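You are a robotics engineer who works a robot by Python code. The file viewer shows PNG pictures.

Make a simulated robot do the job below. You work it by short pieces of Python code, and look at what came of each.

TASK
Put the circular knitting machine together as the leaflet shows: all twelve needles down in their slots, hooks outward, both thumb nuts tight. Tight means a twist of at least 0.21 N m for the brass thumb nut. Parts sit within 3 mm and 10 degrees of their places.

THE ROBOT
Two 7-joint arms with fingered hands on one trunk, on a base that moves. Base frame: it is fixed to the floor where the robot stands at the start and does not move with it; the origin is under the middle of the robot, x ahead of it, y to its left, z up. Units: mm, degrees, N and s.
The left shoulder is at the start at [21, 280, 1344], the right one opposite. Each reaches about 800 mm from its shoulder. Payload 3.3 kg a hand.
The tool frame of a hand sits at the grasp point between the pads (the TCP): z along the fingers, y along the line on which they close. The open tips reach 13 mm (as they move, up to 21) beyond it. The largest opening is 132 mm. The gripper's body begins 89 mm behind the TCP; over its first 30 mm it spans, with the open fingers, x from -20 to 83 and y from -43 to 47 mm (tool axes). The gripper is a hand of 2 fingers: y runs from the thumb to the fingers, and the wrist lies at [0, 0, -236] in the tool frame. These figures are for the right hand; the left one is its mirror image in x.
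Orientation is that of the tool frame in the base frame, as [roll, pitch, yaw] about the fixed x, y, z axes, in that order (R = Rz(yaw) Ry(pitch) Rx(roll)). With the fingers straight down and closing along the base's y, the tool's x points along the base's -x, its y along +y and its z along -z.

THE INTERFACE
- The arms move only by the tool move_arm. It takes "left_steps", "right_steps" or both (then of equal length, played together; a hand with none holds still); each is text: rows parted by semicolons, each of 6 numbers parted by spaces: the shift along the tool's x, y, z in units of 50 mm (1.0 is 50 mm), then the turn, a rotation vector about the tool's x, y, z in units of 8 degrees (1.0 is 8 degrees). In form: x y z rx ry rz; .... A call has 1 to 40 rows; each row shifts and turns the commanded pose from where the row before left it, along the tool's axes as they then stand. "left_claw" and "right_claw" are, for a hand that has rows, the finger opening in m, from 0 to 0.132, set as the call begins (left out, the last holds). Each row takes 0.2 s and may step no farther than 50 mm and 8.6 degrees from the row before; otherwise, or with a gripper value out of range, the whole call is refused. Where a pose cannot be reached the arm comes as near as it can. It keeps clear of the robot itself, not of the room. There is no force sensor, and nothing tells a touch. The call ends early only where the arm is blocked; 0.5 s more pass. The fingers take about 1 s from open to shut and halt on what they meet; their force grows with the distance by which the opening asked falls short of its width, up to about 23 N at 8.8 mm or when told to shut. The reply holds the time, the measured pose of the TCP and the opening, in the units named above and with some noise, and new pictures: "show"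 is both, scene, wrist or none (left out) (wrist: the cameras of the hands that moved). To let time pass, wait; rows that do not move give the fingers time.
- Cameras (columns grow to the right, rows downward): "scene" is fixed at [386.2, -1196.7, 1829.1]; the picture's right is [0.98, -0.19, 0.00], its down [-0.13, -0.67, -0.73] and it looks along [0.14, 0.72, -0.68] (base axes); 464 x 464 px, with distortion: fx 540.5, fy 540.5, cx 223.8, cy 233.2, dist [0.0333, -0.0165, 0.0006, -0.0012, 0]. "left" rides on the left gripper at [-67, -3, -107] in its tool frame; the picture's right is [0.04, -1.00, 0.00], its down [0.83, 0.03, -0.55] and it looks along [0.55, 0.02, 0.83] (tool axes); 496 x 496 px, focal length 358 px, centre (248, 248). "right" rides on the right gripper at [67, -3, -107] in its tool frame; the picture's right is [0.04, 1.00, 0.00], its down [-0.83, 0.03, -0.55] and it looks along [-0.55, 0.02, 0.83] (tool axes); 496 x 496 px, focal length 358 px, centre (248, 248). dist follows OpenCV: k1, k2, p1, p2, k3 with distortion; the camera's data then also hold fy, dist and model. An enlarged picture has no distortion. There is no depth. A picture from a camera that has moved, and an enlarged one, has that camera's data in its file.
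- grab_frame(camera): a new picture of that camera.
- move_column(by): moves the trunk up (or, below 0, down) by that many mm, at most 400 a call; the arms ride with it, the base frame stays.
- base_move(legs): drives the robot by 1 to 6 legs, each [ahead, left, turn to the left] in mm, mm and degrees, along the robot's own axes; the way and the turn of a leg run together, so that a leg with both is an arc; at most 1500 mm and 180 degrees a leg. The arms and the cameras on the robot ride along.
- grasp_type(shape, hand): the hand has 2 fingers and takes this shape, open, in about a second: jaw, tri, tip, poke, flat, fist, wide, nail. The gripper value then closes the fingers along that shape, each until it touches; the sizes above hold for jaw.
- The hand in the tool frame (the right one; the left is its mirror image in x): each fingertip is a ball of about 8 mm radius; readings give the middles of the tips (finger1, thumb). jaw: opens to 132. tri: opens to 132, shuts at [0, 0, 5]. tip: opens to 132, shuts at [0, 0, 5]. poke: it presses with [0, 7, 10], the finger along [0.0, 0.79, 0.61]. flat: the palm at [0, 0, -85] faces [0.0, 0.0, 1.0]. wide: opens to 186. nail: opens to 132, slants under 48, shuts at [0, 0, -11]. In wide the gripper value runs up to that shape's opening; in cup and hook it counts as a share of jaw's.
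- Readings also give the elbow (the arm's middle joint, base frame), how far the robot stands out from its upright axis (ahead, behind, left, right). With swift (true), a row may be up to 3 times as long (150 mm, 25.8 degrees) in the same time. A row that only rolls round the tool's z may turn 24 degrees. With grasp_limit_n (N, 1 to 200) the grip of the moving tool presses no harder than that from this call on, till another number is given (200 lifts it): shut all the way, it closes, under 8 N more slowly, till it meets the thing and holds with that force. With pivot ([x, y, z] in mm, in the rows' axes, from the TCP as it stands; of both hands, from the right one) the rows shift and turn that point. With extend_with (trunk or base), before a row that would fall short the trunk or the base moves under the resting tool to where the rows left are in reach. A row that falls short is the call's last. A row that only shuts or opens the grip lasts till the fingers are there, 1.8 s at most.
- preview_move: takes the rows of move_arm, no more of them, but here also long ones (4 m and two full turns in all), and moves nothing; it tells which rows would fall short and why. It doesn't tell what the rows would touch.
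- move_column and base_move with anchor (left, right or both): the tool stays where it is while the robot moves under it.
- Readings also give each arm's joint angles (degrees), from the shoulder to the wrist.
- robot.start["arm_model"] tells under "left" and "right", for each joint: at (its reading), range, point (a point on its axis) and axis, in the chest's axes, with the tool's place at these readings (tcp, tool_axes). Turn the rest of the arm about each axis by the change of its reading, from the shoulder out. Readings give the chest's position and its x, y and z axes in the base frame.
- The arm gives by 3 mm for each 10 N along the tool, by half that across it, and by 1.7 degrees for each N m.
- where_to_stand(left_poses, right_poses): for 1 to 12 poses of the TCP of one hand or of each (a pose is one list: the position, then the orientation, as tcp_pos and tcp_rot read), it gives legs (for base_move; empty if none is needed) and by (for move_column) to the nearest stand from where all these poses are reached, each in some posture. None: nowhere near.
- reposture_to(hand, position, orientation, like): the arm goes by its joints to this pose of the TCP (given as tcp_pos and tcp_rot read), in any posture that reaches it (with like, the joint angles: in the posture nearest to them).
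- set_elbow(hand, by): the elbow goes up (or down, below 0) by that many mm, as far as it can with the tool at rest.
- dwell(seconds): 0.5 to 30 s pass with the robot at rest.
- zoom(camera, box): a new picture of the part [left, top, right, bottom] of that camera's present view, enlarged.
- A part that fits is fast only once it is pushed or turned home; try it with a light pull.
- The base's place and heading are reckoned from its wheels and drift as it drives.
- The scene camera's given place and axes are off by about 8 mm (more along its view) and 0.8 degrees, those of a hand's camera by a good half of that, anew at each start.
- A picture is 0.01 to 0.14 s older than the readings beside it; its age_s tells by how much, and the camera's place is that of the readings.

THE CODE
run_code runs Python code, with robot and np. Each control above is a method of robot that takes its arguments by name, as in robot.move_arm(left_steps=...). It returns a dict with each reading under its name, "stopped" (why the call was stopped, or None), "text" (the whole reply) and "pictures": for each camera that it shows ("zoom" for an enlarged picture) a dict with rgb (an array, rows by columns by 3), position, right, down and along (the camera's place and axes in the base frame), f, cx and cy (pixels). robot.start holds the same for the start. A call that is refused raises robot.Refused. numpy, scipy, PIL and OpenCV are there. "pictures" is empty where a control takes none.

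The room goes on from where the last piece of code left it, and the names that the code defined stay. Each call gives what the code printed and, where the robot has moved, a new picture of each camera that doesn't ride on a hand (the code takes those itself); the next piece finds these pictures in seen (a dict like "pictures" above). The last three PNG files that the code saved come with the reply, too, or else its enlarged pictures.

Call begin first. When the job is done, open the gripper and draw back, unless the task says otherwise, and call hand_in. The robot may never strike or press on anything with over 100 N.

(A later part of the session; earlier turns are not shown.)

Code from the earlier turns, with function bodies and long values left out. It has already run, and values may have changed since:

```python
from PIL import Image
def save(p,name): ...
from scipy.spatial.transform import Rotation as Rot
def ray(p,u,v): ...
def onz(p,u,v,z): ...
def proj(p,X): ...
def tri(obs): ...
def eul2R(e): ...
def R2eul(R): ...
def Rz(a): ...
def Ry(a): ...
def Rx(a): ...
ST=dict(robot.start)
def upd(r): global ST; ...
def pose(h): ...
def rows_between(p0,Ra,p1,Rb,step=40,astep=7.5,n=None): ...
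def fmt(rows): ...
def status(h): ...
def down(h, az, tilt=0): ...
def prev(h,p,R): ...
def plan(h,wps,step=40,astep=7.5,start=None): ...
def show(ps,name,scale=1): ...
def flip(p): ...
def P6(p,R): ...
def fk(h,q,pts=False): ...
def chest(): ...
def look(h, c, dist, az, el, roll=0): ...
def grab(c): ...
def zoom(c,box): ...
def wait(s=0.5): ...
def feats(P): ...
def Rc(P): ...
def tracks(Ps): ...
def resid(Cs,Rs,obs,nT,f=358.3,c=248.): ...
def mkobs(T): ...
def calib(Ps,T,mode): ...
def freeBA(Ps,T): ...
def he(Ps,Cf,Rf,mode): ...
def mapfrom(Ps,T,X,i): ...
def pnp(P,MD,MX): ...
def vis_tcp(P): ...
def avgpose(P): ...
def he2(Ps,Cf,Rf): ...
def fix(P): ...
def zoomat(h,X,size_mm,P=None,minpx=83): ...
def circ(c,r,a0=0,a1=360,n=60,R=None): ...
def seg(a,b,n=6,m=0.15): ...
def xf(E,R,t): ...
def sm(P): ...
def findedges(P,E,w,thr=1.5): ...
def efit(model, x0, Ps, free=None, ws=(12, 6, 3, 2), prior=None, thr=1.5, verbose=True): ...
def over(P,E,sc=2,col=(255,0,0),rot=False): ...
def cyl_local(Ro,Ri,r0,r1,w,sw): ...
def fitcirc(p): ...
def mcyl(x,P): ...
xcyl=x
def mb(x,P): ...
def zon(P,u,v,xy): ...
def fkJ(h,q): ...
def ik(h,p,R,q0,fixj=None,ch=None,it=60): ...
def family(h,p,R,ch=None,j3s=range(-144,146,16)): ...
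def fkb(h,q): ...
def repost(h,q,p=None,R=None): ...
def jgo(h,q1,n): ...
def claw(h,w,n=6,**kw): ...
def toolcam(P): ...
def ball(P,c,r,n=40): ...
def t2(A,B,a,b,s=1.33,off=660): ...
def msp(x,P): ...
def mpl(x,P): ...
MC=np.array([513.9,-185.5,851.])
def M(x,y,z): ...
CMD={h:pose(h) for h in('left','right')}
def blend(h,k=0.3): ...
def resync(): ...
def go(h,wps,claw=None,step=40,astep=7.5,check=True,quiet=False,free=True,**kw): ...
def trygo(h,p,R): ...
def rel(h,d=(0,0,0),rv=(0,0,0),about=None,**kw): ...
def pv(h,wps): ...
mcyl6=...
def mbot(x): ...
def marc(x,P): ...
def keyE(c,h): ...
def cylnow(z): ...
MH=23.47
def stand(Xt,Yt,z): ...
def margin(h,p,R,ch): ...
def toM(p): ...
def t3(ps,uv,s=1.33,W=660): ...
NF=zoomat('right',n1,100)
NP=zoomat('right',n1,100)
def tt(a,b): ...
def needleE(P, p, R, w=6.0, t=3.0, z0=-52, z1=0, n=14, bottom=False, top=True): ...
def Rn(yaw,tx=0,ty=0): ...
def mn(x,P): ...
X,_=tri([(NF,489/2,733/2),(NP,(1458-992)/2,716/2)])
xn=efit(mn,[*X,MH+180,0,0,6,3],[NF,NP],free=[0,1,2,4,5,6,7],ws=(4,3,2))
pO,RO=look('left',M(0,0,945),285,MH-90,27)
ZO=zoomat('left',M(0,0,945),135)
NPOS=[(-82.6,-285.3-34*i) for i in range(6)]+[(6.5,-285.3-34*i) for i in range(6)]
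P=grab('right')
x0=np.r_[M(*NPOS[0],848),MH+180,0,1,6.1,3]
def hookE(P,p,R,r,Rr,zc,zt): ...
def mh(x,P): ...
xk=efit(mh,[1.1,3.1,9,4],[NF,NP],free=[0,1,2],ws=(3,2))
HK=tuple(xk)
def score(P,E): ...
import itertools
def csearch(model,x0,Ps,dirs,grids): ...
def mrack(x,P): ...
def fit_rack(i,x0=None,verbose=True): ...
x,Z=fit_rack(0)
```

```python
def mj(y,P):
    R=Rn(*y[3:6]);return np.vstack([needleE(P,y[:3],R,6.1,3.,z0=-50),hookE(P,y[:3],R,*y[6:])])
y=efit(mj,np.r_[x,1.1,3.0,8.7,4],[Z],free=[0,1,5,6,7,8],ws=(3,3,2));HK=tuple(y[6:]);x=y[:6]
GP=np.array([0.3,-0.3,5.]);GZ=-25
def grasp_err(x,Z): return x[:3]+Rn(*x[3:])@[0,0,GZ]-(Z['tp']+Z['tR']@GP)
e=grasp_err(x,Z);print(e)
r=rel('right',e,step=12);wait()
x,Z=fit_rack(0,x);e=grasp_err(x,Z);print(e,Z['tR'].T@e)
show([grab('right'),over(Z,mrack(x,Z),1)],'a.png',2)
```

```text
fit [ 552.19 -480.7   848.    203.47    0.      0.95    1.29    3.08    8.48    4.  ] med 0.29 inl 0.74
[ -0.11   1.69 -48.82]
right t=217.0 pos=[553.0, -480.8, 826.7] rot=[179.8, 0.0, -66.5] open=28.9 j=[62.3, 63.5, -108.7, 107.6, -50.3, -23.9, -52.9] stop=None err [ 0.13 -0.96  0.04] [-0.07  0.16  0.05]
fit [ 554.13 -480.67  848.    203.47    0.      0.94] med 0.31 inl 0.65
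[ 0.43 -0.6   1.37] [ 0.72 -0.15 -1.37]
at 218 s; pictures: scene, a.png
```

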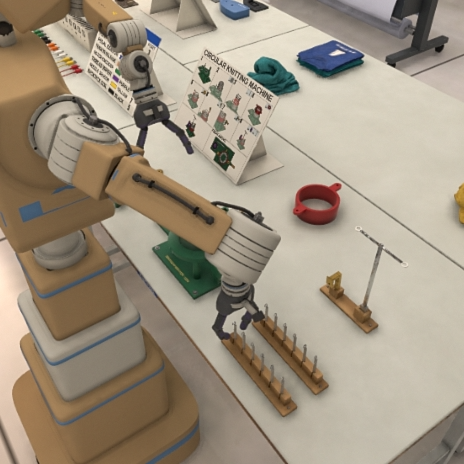

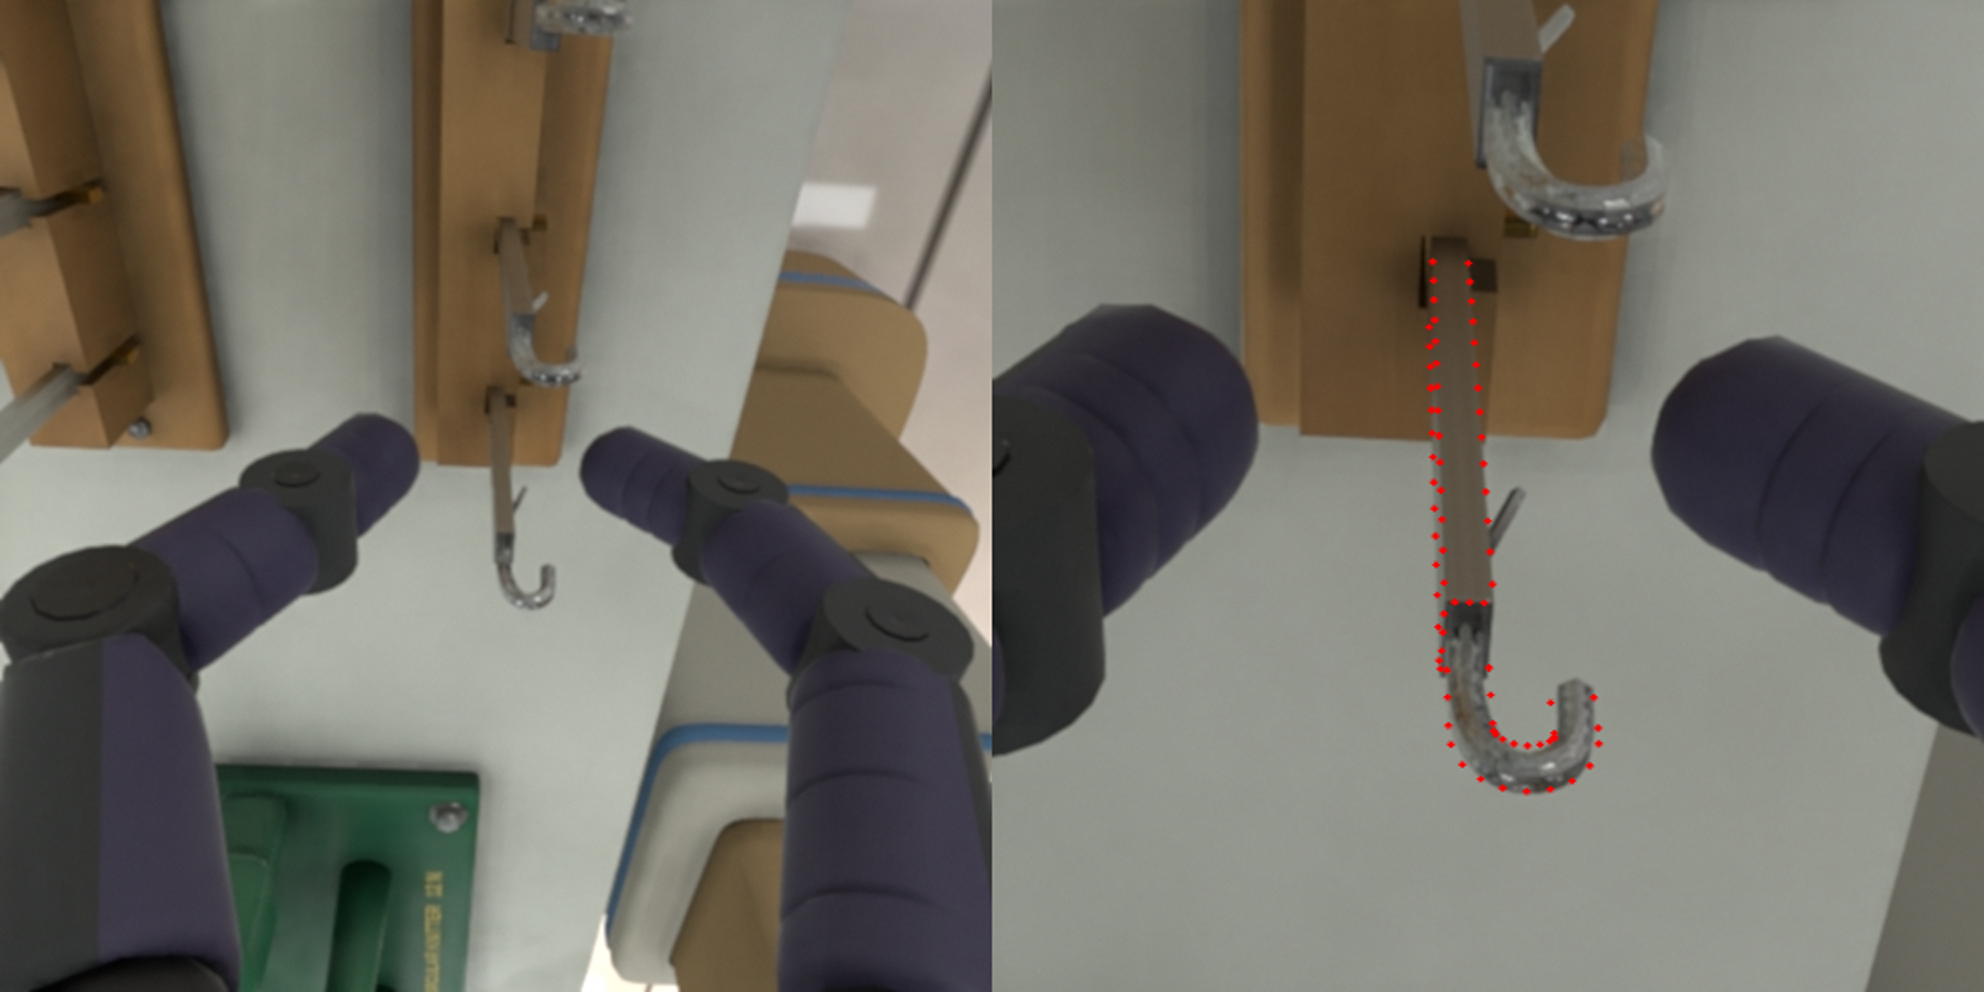

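```python
HK=(1.1,3.05,8.6,4.)
r=rel('right',[0.2,-0.3,0.8],quiet=True)
claw('right',8,4);Za=zoomat('right',x[:3]-[0,0,18],70)
claw('right',0,6,grasp_limit_n=12);print(status('right'),ST['right_fingertips']);Zb=zoomat('right',x[:3]-[0,0,18],70)
r=rel('right',[0,0,36],step=4);wait();Zc=zoomat('right',x[:3]+[0,0,36-30],80)
show([Za,Zb,Zc],'a.png',1.33)
```

```text
right t=221.2 pos=[552.9, -481.3, 827.1] rot=[179.9, 0.0, -66.5] open=0.7 j=[62.4, 63.6, -108.6, 107.7, -50.3, -23.9, -52.9] stop=None [[-0.6, 6.5, 4.7], [-0.5, -7.0, 3.7]]
right t=223.9 pos=[553.6, -481.2, 862.4] rot=[179.9, 0.0, -66.6] open=0.7 j=[66.9, 67.1, -106.5, 114.5, -57.6, -23.3, -48.4] stop=None err [ 0.53 -1.06 -1.06] [-0.03  0.06 -0.05]
at 224 s; pictures: scene, a.png
```

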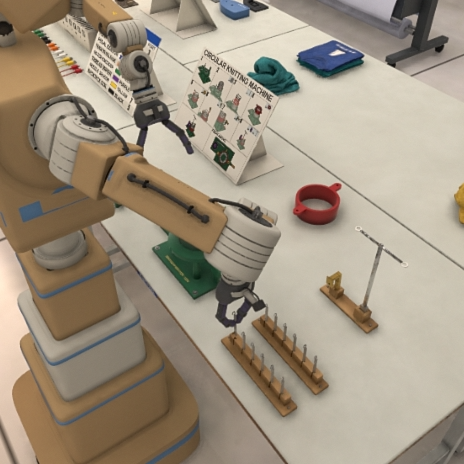

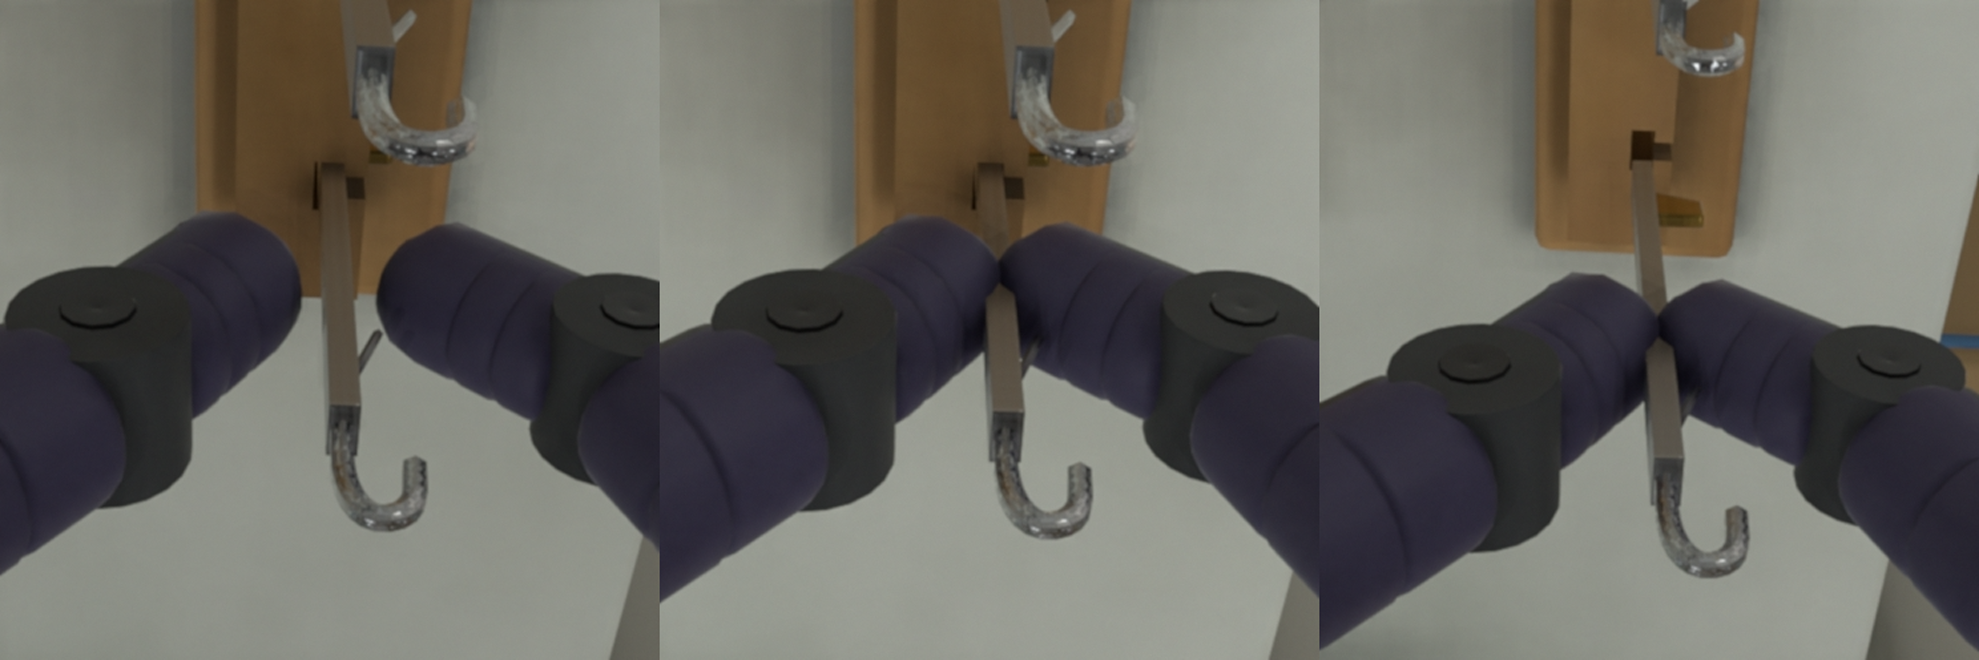

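```python
RS=45.5;ZT=926.
def slot(k): 
    th=MH+30*k;return np.r_[MC[:2]+RS*Rz(th)[:2,0],ZT],th
def azs(a0,a1,n): return [a0+(a1-a0)*t for t in np.linspace(0,1,n+1)[1:]]
k=9;S,th=slot(k);az=th-90
p=CMD['right'][0]
a=azs(113.47,az,2)
r=go('right',[([*p[:2],935],None,25),(M(-40,-170,1010),down('right',a[0])),([*S[:2],1040],down('right',a[1]))])
r=go('right',[([*S[:2],996],None,15)]);wait()
PR=grab('right');ZR=zoomat('right',S+[0,0,30],80,PR);ZL=zoomat('left',S+[0,0,45],130)
show([fix(PR),ZR,ZL],'a.png',1.33)
```

```text
right t=228.7 pos=[534.0, -228.8, 1037.5] rot=[-180.0, -0.1, 23.7] open=0.7 j=[106.7, 18.3, -110.1, 116.8, -69.9, 7.3, -83.5] stop=None err [ 0.38 -0.66 -2.5 ] [ 0.04 -0.09  0.23]
right t=229.7 pos=[532.4, -229.4, 994.4] rot=[-180.0, 0.0, 23.7] open=0.7 j=[100.6, 17.0, -113.4, 113.7, -67.5, 1.1, -85.6] stop=None err [-1.22 -1.26 -1.6 ] [-0.01  0.03  0.16]
at 230 s; pictures: scene, a.png
```

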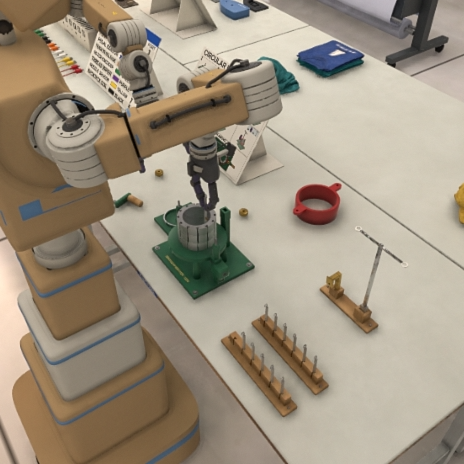

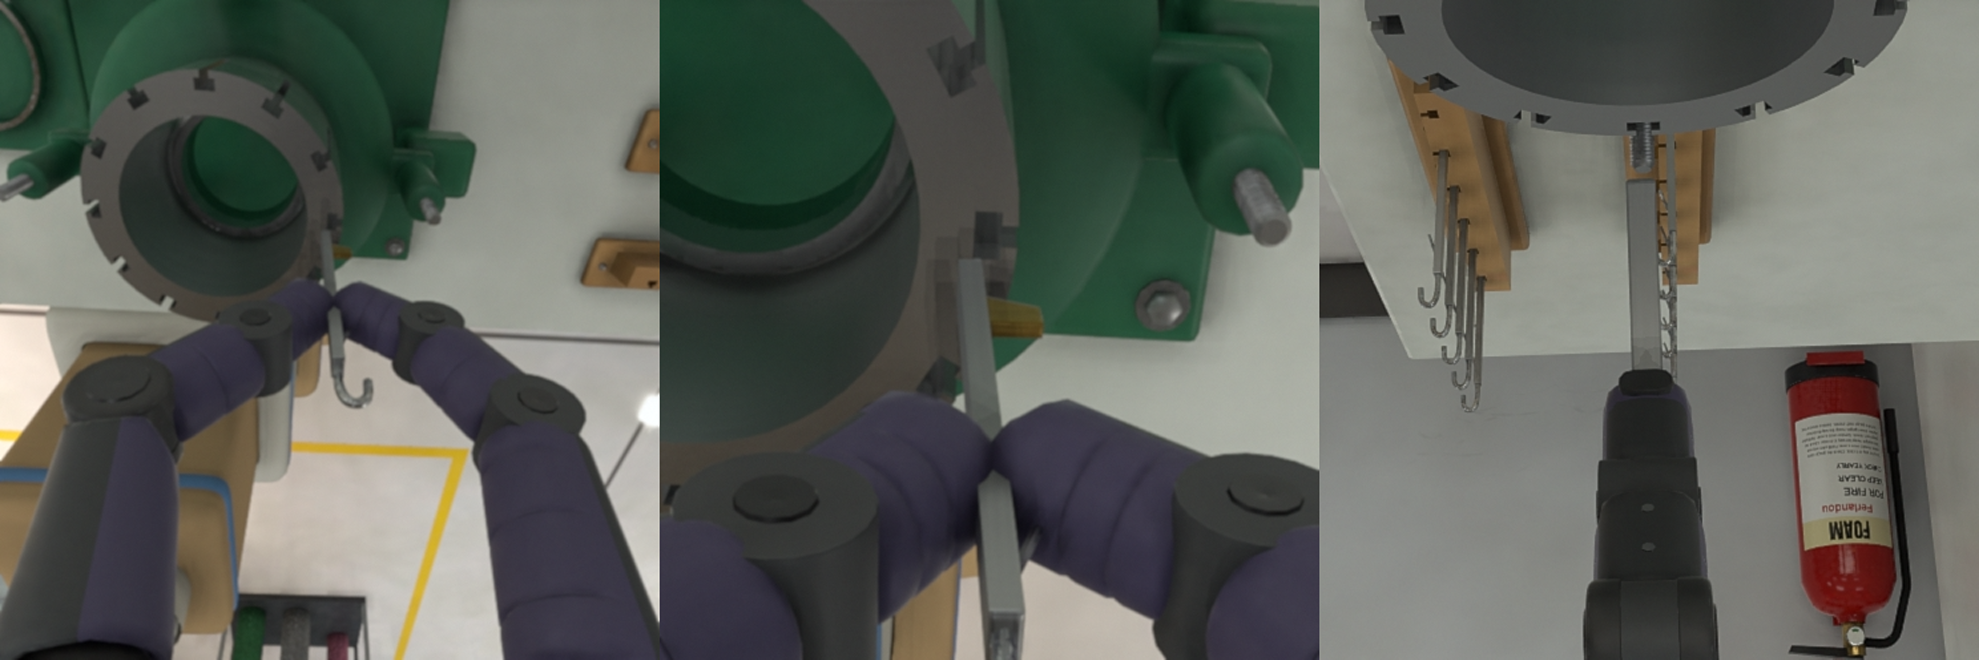

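```python
CYL=cyl_local(*xcyl[4:10])
def cylR(x): return Rz(x[3])@Rot.from_rotvec(np.radians([x[4],x[5],0])).as_matrix()
def mcyl6(x,P): return xf(CYL,cylR(x),x[:3])
def setcam(P,C,R):
    Q=dict(P);Q['position']=C;Q['right'],Q['down'],Q['along']=R.T;return Q
def register(Ps,ws0=(10,6,3),verbose=False):
    Ps=[Ps[0]]+[setcam(P,Ps[0]['position'],Rc(Ps[0])) for P in Ps[1:]]
    x0=np.r_[MC[:2],ZT,MH,0,0]
    x=efit(mcyl6,x0,Ps[:1],free=[0,1,2],ws=ws0,verbose=False)
    x=efit(mcyl6,x,Ps,ws=(3,2),prior=[3,3,3,.3,.06,.06],verbose=False)
    if verbose: print('  reg',x-x0,'inl %.2f'%efit.inl)
    G=cylR(x0)@cylR(x).T;C=G@(Ps[0]['position']-x[:3])+x0[:3];R=G@Rc(Ps[0]);out=[]
    for P in Ps:
        Q=setcam(P,C,R);Q['tp']=G@(Ps[0]['tp']-x[:3])+x0[:3];Q['tR']=G@Ps[0]['tR'];out.append(Q)
    return out,x-x0
NL=78.
def heldE(P,b,R,zmin=None):
    # b: middle of the needle's foot
    p=b+R@[0,0,NL];w,t=6.05,3.;c=R.T@(P['position']-b)
    lo=1.2 if zmin is None else max(1.2,zmin)
    E=[needleE(P,p,R,w,t,-NL+lo,-NL+max(42,lo+.1),16,top=False)]
    B=[seg([-t/2,s*w/2,0],[t/2,s*w/2,0],4,.25)*(1 if s*c[1]>w/2 and zmin is None else np.nan) for s in(-1,1)]+[seg([s*t/2,-w/2,0],[s*t/2,w/2,0],5,.2)*(1 if s*c[0]>t/2 and zmin is None else np.nan) for s in(-1,1)]
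    E.append(xf(np.vstack(B),R,b))
    if P['hand']=='right': E+=[needleE(P,p,R,w,t,-11,0,6),hookE(P,p,R,*HK)]
    return np.vstack(E)
def mheld(x,P): return heldE(P,x[:3],Rn(*x[3:6]))
def views(S,zb):
    PR=grab('right');a=zoomat('right',np.r_[S[:2]*.7+MC[:2]*.3,ZT+18],150,PR);b=zoomat('right',S+[0,0,max(zb,0)/2+4],45,PR)
    PL=grab('left');c=zoomat('left',np.r_[MC[:2]*.7+S[:2]*.3,ZT+15],125,PL);d=zoomat('left',S+[0,0,max(zb,0)/2+18],70,PL)
    Rr,dr=register([a,b],verbose=True);Ll,dl=register([c,d],verbose=True);return Rr+Ll
V=views(S,11)
a=V[0];b0=a['tp']+a['tR']@(GP+[0,0,53]);x0=np.r_[b0,th,0,0.9]
D=np.zeros((4,6));D[:3,:3]=Rz(th).T
x=csearch(mheld,x0,[V[1],V[3]],D[:3],[np.arange(-2,2.1,.25),np.arange(-2.4,2.5,.3),[-1.5,-.75,0,.75,1.5]])
x=efit(mheld,x,V,free=[0,1,2,4,5],ws=(4,3,2));print('foot-slot (radial,tang,up)',Rz(-th)@(x[:3]-S),'tilt',x[4:],'in tool',a['tR'].T@(x[:3]-a['tp']))
def showV(V,x,name='a.png',mdl=None):
    mdl=mdl or mheld
    ims=[over(P,np.vstack([mdl(x,P),mcyl6(np.r_[MC[:2],ZT,MH,0,0],P)]),1.5) for P in V]
    Image.fromarray(np.vstack([np.hstack(ims[:2]),np.hstack(ims[2:])])).save(name)
showV(V,x)
```

```text
reg [ 0.42  0.14 -0.61 -0.04 -0.06 -0.17] inl 0.49
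  reg [ 0.36 -0.04  0.05 -0.14 -0.02  0.09] inl 0.64
fit [ 531.86 -226.57  938.28  293.47   -0.32    0.57] med 0.46 inl 0.43
foot-slot (radial,tang,up) [-2.14 -1.   12.28] tilt [-0.32  0.57] in tool [ 0.42 -2.35 57.15]
at 230 s; pictures: a.png
```

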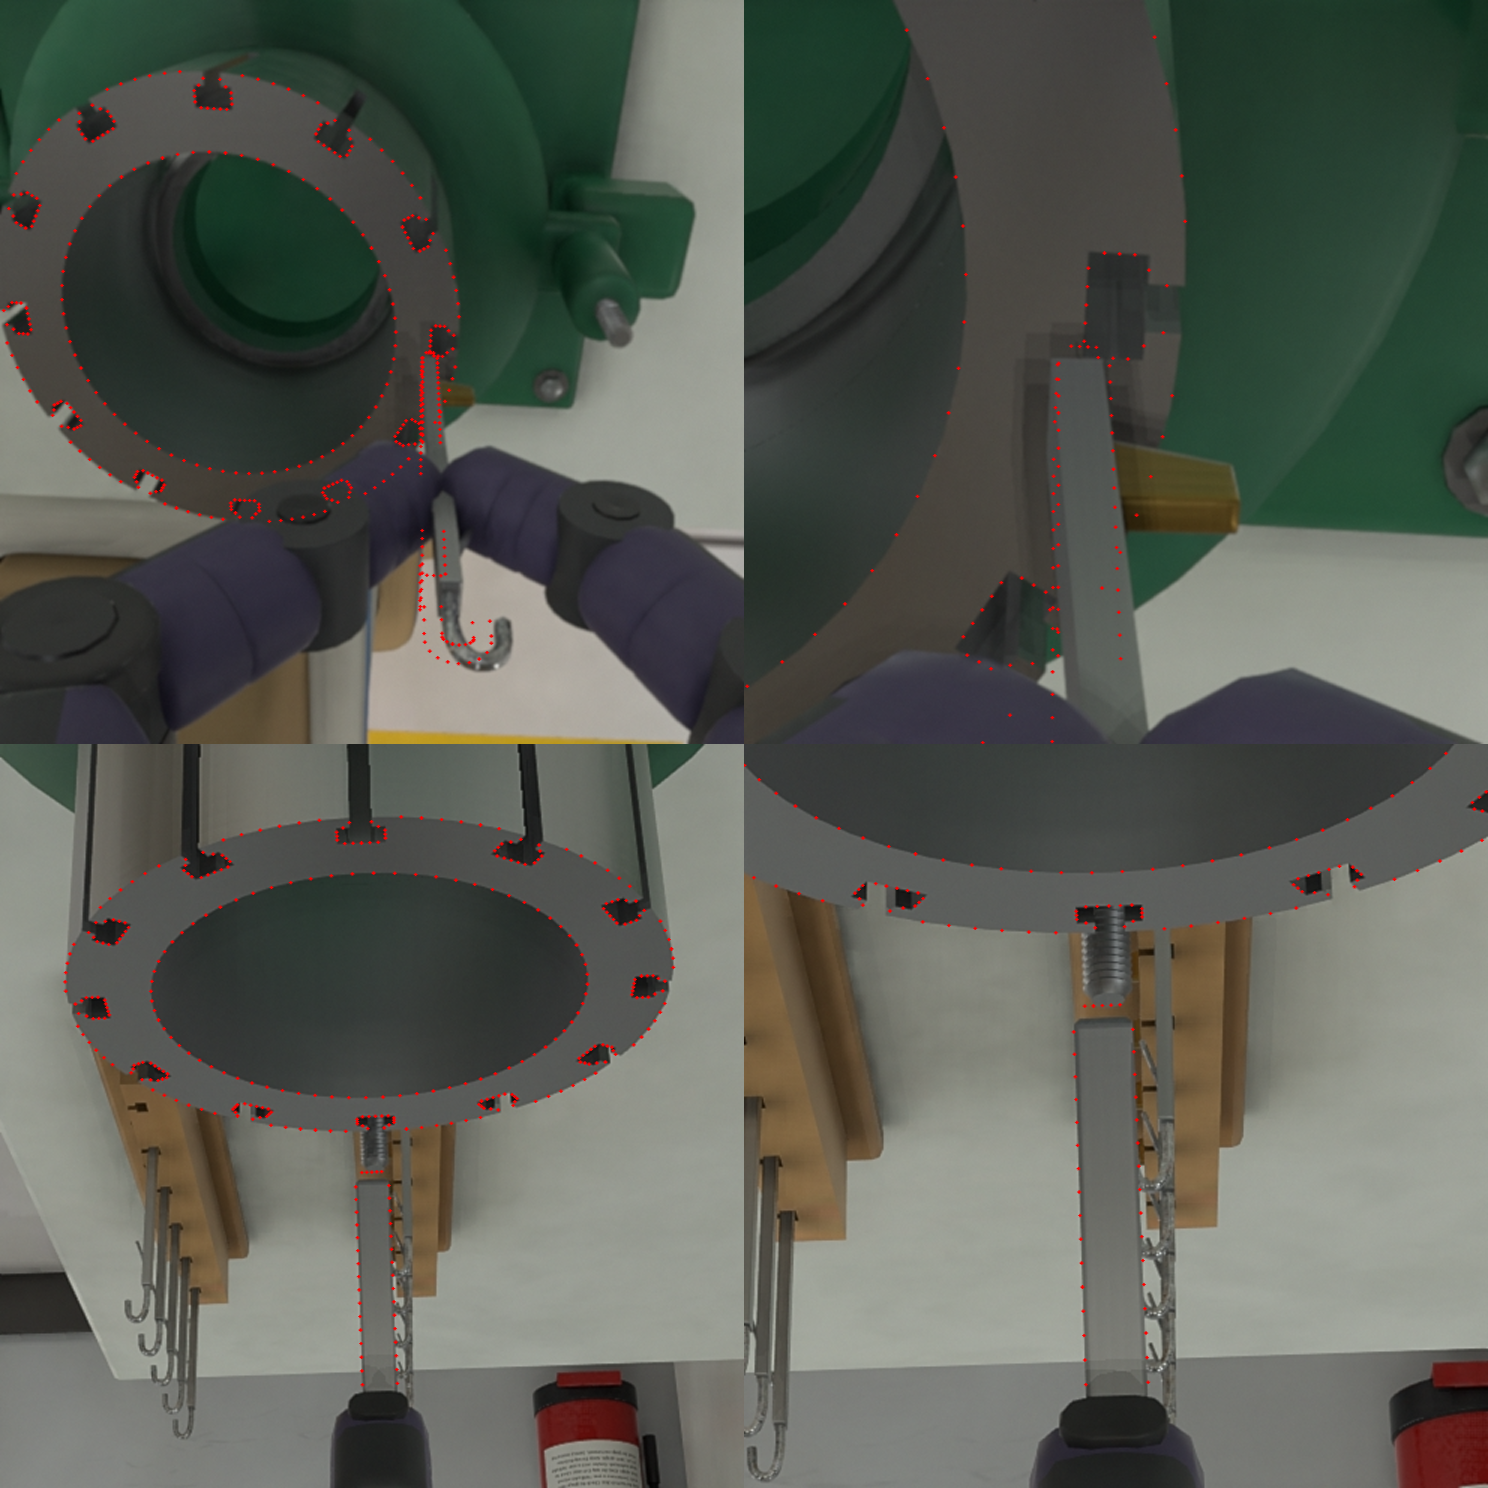

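```python
def mg(x,P):  # pose given at the grasp point, 25 mm under the shank's top
    R=Rn(*x[3:6]);return heldE(P,x[:3]-R@[0,0,NL-25],R)
def toFoot(x): return np.r_[x[:3]-Rn(*x[3:6])@[0,0,NL-25],x[3:6]]
def fit_held(V,th,g=None,wide=True):
    a=V[0]
    if g is None:
        Rr=a['tR'];ax=Rz(-th)@(-Rr[:,2]);g=np.r_[a['tp']+Rr@GP,th,-np.degrees(ax[1]),np.degrees(ax[0])]
    B=np.zeros((6,6));B[:3,:3]=Rz(th).T;B[3:,3:]=np.eye(3)
    if wide:
        g=csearch(mg,g,V[:2],B[[0,5]],[np.arange(-1.5,1.6,.2),np.arange(-6,6.1,.3)])
        g=csearch(mg,g,V[2:],B[[1,4]],[np.arange(-1.5,1.6,.3),np.arange(-3,3.1,.3)]) if abs(np.cos(np.radians(th-MH-90)))>0.3 else g
        g=csearch(mg,g,V,B[[1,2,4]],[np.arange(-.9,1,.3),np.arange(-2.4,2.5,.4),np.arange(-1.2,1.3,.4)])
    g=efit(mg,g,V,free=[0,1,2,4,5],ws=(3,3,2),verbose=False);return g
g=fit_held(V,th);print(g,efit.inl)
def mgl(x,P):
    global NL
    NL=x[6];return mg(x[:6],P)
y=efit(mgl,np.r_[g,77],V,free=[0,1,2,3,4,5,6],ws=(6,4,3,2));NL=y[6];g=y[:6];x=toFoot(g)
print('foot-slot',Rz(-th)@(x[:3]-S),'grasp in tool',a['tR'].T@(g[:3]-a['tp']));showV(V,x)
```

```text
[ 532.82 -228.26  991.54  293.47   -0.19    2.59] 0.6360544217687075
fit [ 532.86 -228.27  992.31  293.56   -0.24    2.57   77.56] med 0.26 inl 0.70
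foot-slot [-2.54 -0.97 13.81] grasp in tool [ 0.47 -0.46  3.11]
at 230 s; pictures: a.png
```

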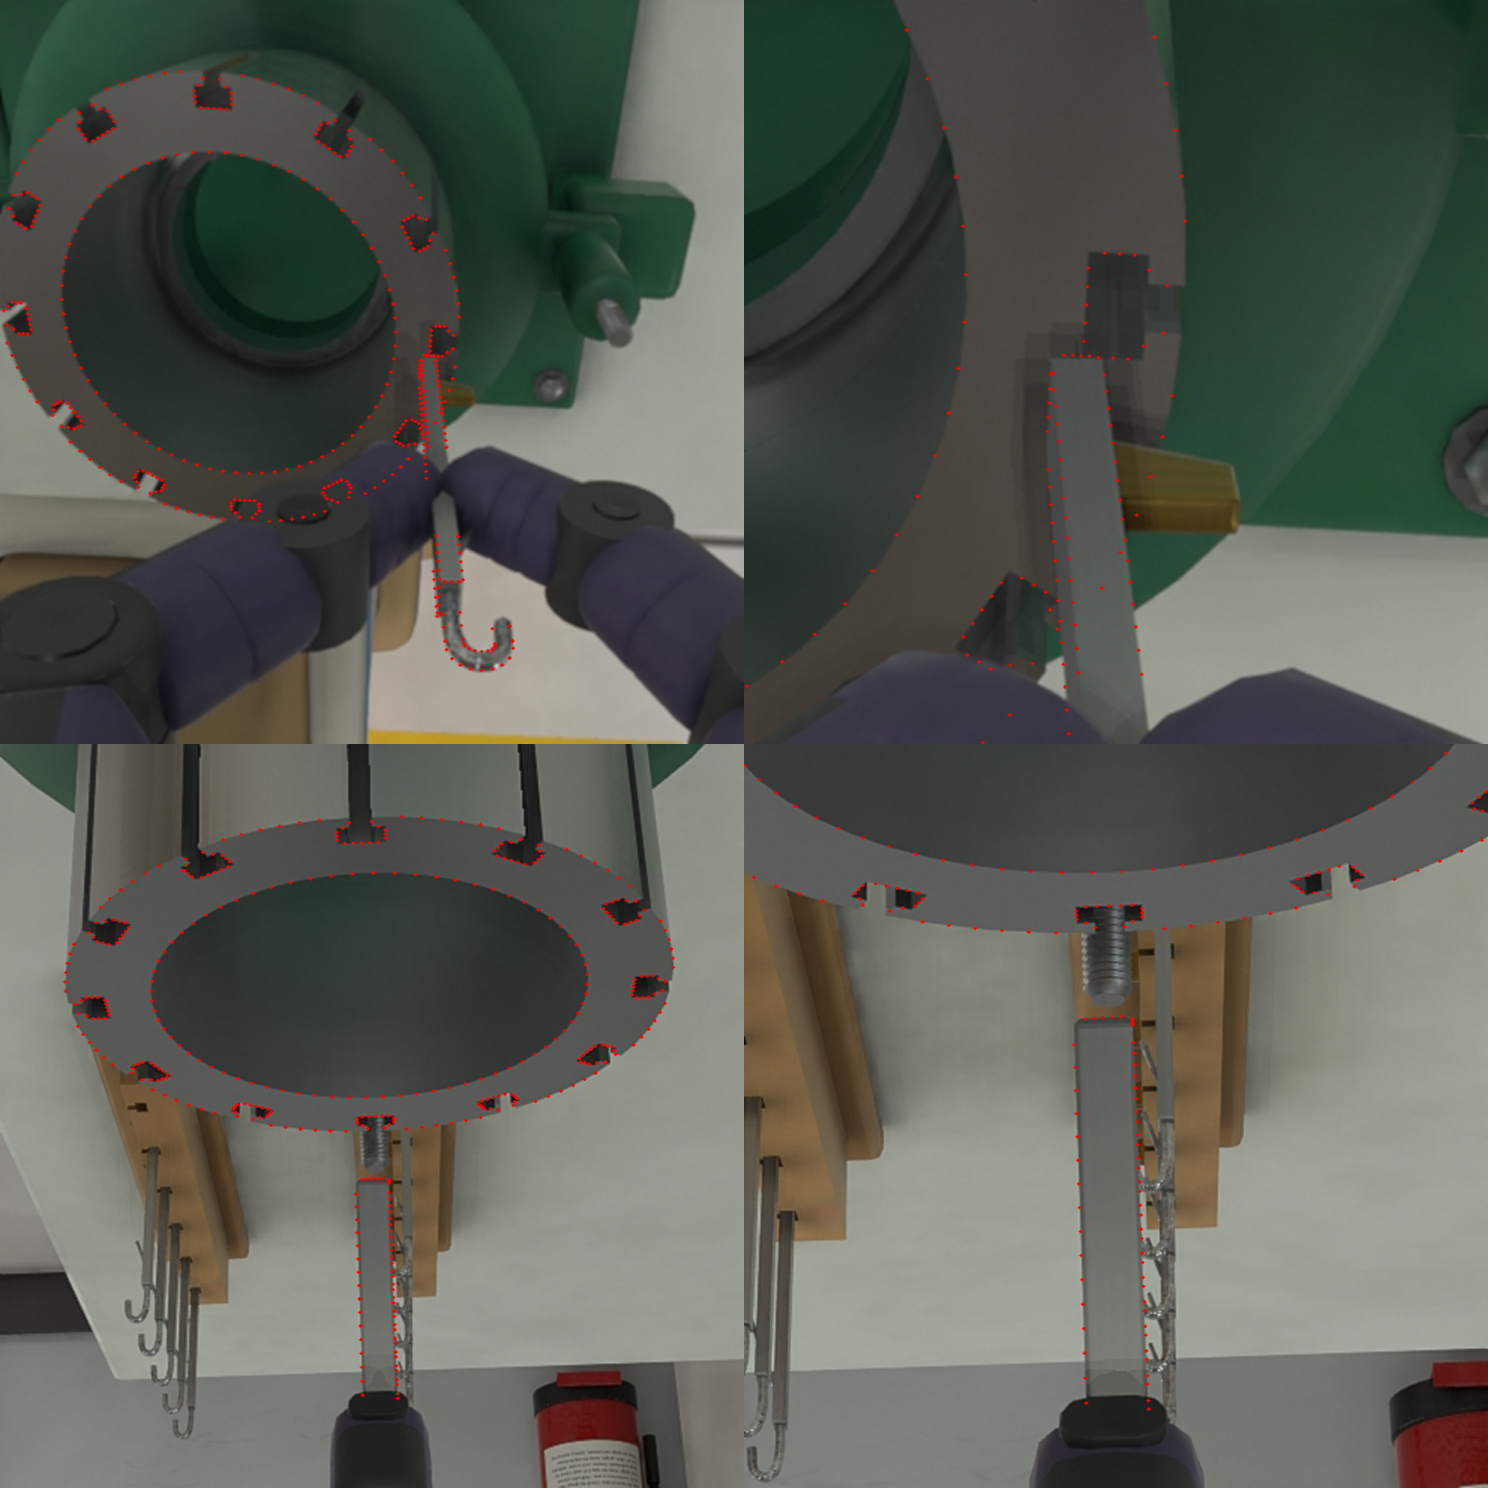

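```python
def heldE(P,b,R,zmin=None):
    p=b+R@[0,0,NL];w,t=6.05,3.;c=R.T@(P['position']-b);ch=0.42
    lo=1.5 if zmin is None else max(1.5,zmin)
    E=[needleE(P,p,R,w,t,-NL+lo,-NL+max(41,lo+.1),16,top=False)]
    B=[seg([-t/2,s*(w/2-ch),0],[t/2,s*(w/2-ch),0],4,.3)*(1 if s*c[1]>w/2 and zmin is None else np.nan) for s in(-1,1)]+[seg([s*(t/2-ch),-w/2,0],[s*(t/2-ch),w/2,0],5,.22)*(1 if s*c[0]>t/2 and zmin is None else np.nan) for s in(-1,1)]
    E.append(xf(np.vstack(B),R,b))
    if P['hand']=='right': E+=[needleE(P,p,R,w,t,-11,0,6),hookE(P,p,R,*HK)]
    return np.vstack(E)
y=efit(mgl,np.r_[g,NL],V,free=[0,1,2,4,5,6],ws=(3,2));NL=y[6];g=y[:6]
HELD={}
def remember(V,g):
    a=V[0];HELD['p']=a['tR'].T@(g[:3]-a['tp']);HELD['R']=a['tR'].T@Rn(*g[3:6])
def predict(V,th):
    a=V[0];R=a['tR']@HELD['R'];ax=Rz(-th)@R[:,2];return np.r_[a['tp']+a['tR']@HELD['p'],th,-np.degrees(ax[1]),np.degrees(ax[0])]
def report(V,g,S,th):
    x=toFoot(g);e=Rz(-th)@(x[:3]-S);a=V[0];print('  foot-slot',e,'tilt',g[4:6],'in tool',a['tR'].T@(g[:3]-a['tp']),'inl %.2f'%efit.inl);return e
def correct(g,S,th,zb,rot=True,gain=1.):
    x=toFoot(g);rv=-Rz(th)@[g[4],g[5],0] if rot else np.zeros(3)
    p,R=CMD['right'];about=p+R@(HELD['p']+HELD['R']@[0,0,-(NL-25)])
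    return rel('right',gain*(S+[0,0,zb]-x[:3]),rv,about,step=4,astep=2,quiet=True)
remember(V,g);report(V,g,S,th)
for zb in (4,2):
    correct(g,S,th,zb);wait();V=views(S,zb);g=fit_held(V,th,predict(V,th),False);e=report(V,g,S,th);remember(V,g)
showV(V,toFoot(g))
```

```text
fit [ 532.8  -228.29  992.16  293.56   -0.12    2.58   77.61] med 0.32 inl 0.69
  foot-slot [-2.55 -0.92 13.61] tilt [-0.12  2.58] in tool [ 0.42 -0.46  3.26] inl 0.69
  reg [ 1.79  0.58 -0.88 -0.01 -0.04 -0.23] inl 0.42
  reg [ 0.36 -0.05  0.07 -0.14 -0.02  0.09] inl 0.64
  foot-slot [-0.21 -0.01  4.13] tilt [ 0.05 -0.01] in tool [ 0.41 -0.45  3.34] inl 0.65
  reg [ 1.2   1.13 -0.34 -0.01 -0.16 -0.11] inl 0.40
  reg [ 0.35 -0.02  0.07 -0.15 -0.01  0.09] inl 0.64
  foot-slot [ 0.08 -0.1   2.49] tilt [0.14 0.14] in tool [ 0.49 -0.45  3.18] inl 0.66
at 233 s; pictures: scene, a.png
```

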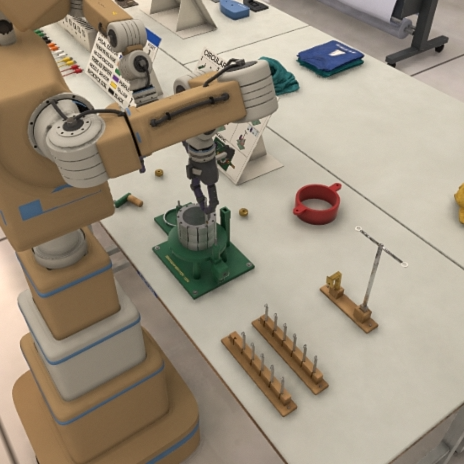

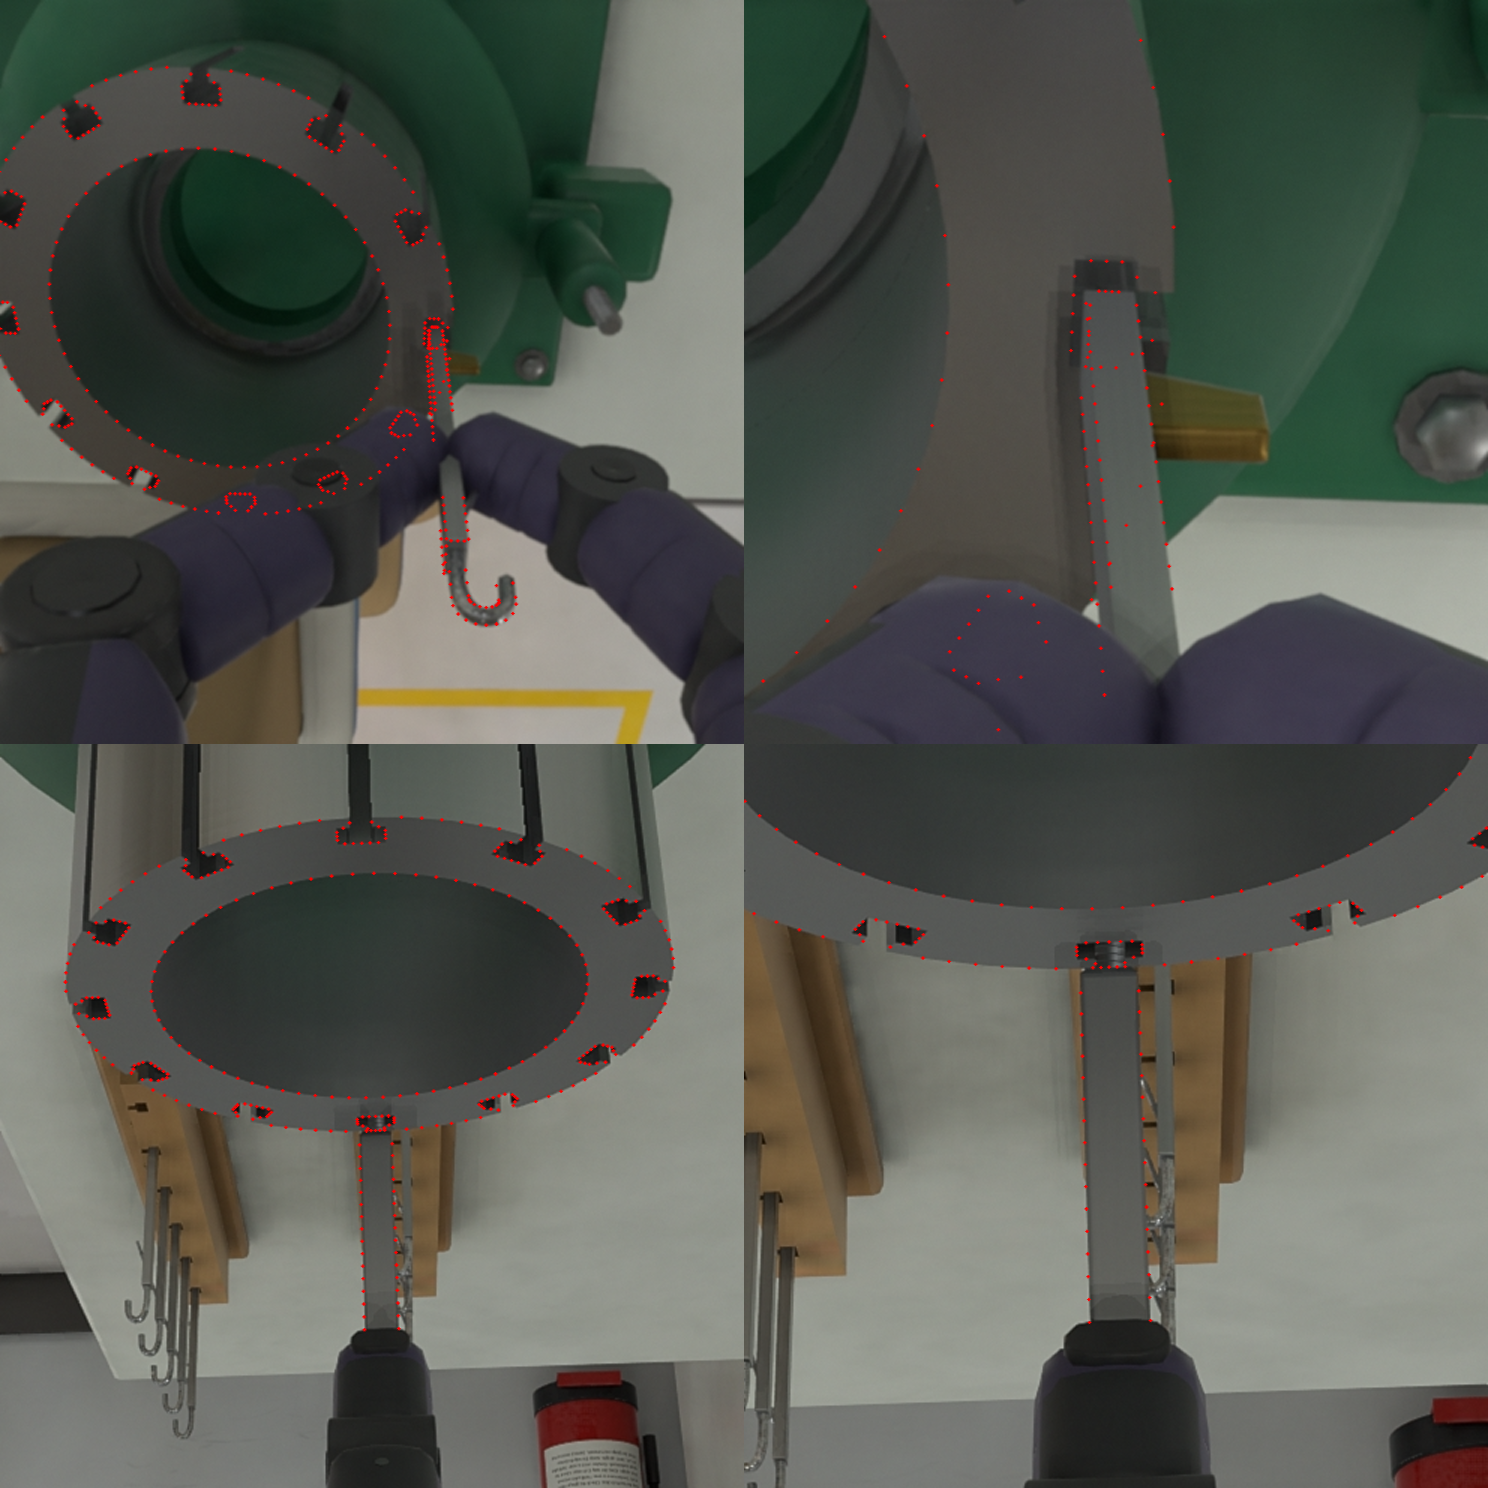

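```python
ZM=[None]
def mg(x,P):
    R=Rn(*x[3:6]);return heldE(P,x[:3]-R@[0,0,NL-25],R,ZM[0])
def mheld(x,P): return heldE(P,x[:3],Rn(*x[3:6]),ZM[0])
def look_in(S,th,zb):
    V=views(S,zb);g=predict(V,th);zf=toFoot(g)[2]-ZT;ZM[0]=None if zf>0 else 2-zf
    g=fit_held(V,th,g,False);e=report(V,g,S,th);return V,g,e
r=rel('right',[0,0,-7],step=1.5,quiet=True);wait();V,g,e=look_in(S,th,-4)
showV(V,toFoot(g))
```

```text
reg [ 1.16  0.39  0.01 -0.03 -0.04 -0.18] inl 0.38
  reg [ 0.35 -0.04  0.09 -0.15 -0.02  0.09] inl 0.63
  foot-slot [-0.48 -0.08 -4.69] tilt [-0.01 -0.05] in tool [ 0.47 -0.45  3.2 ] inl 0.67
at 235 s; pictures: scene, a.png
```

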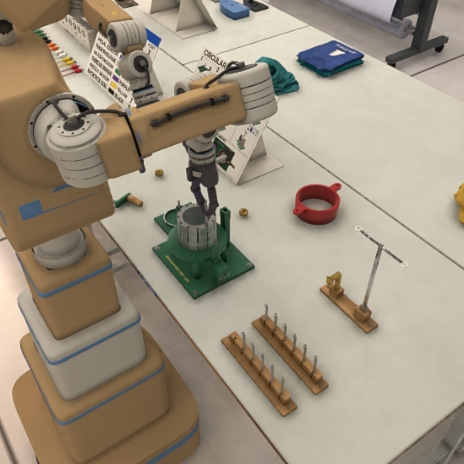

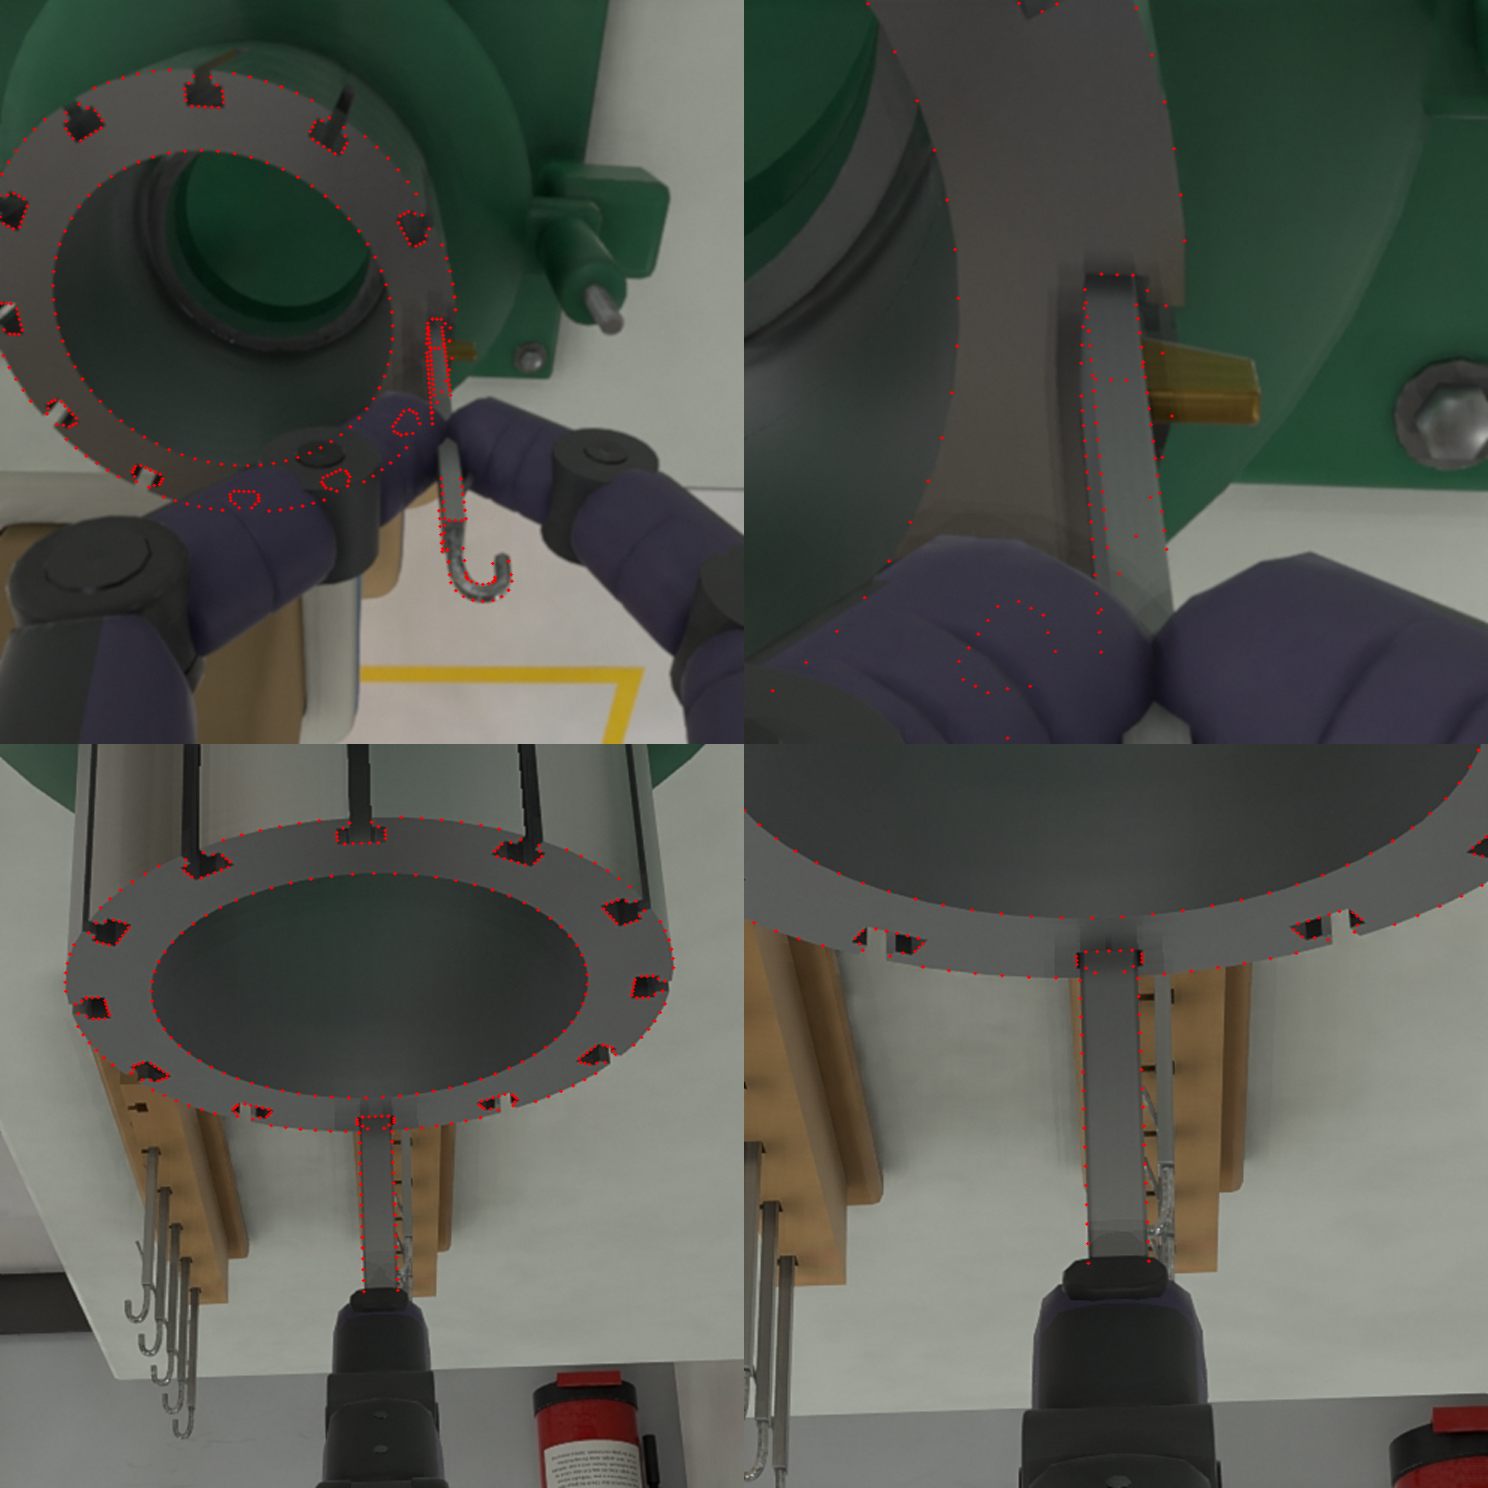

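```python
r=rel('right',Rz(th)@[0.3,0,-13],step=2,quiet=True);V,g,e=look_in(S,th,-17)
print(e)
if e[2]<-15:
    r=rel('right',Rz(th)@[-e[0]*.7,-e[1]*.7,-38-e[2]],step=3,quiet=True);V,g,e=look_in(S,th,-17)
    if e[2]<-35:
        claw('right',14,4);wait();Zl=zoomat('left',S+[0,0,15],90);Zr=zoomat('right',S+[0,0,20],70);show([V[3],Zl,Zr],'a.png',1.33)
```

```text
reg [ 0.75  0.85 -0.1  -0.   -0.03 -0.2 ] inl 0.38
  reg [ 0.33 -0.07  0.1  -0.14 -0.02  0.09] inl 0.63
  foot-slot [  0.08   0.26 -18.16] tilt [0.32 0.87] in tool [ 0.47 -0.43  3.23] inl 0.68
[  0.08   0.26 -18.16]
  reg [ 0.81  0.56 -0.29 -0.08 -0.03 -0.14] inl 0.34
  reg [ 0.35 -0.03  0.09 -0.13 -0.02  0.09] inl 0.62
  foot-slot [  0.05   0.91 -37.38] tilt [0.4  0.24] in tool [ 0.66 -0.46  3.29] inl 0.47
at 240 s; pictures: scene, a.png
```

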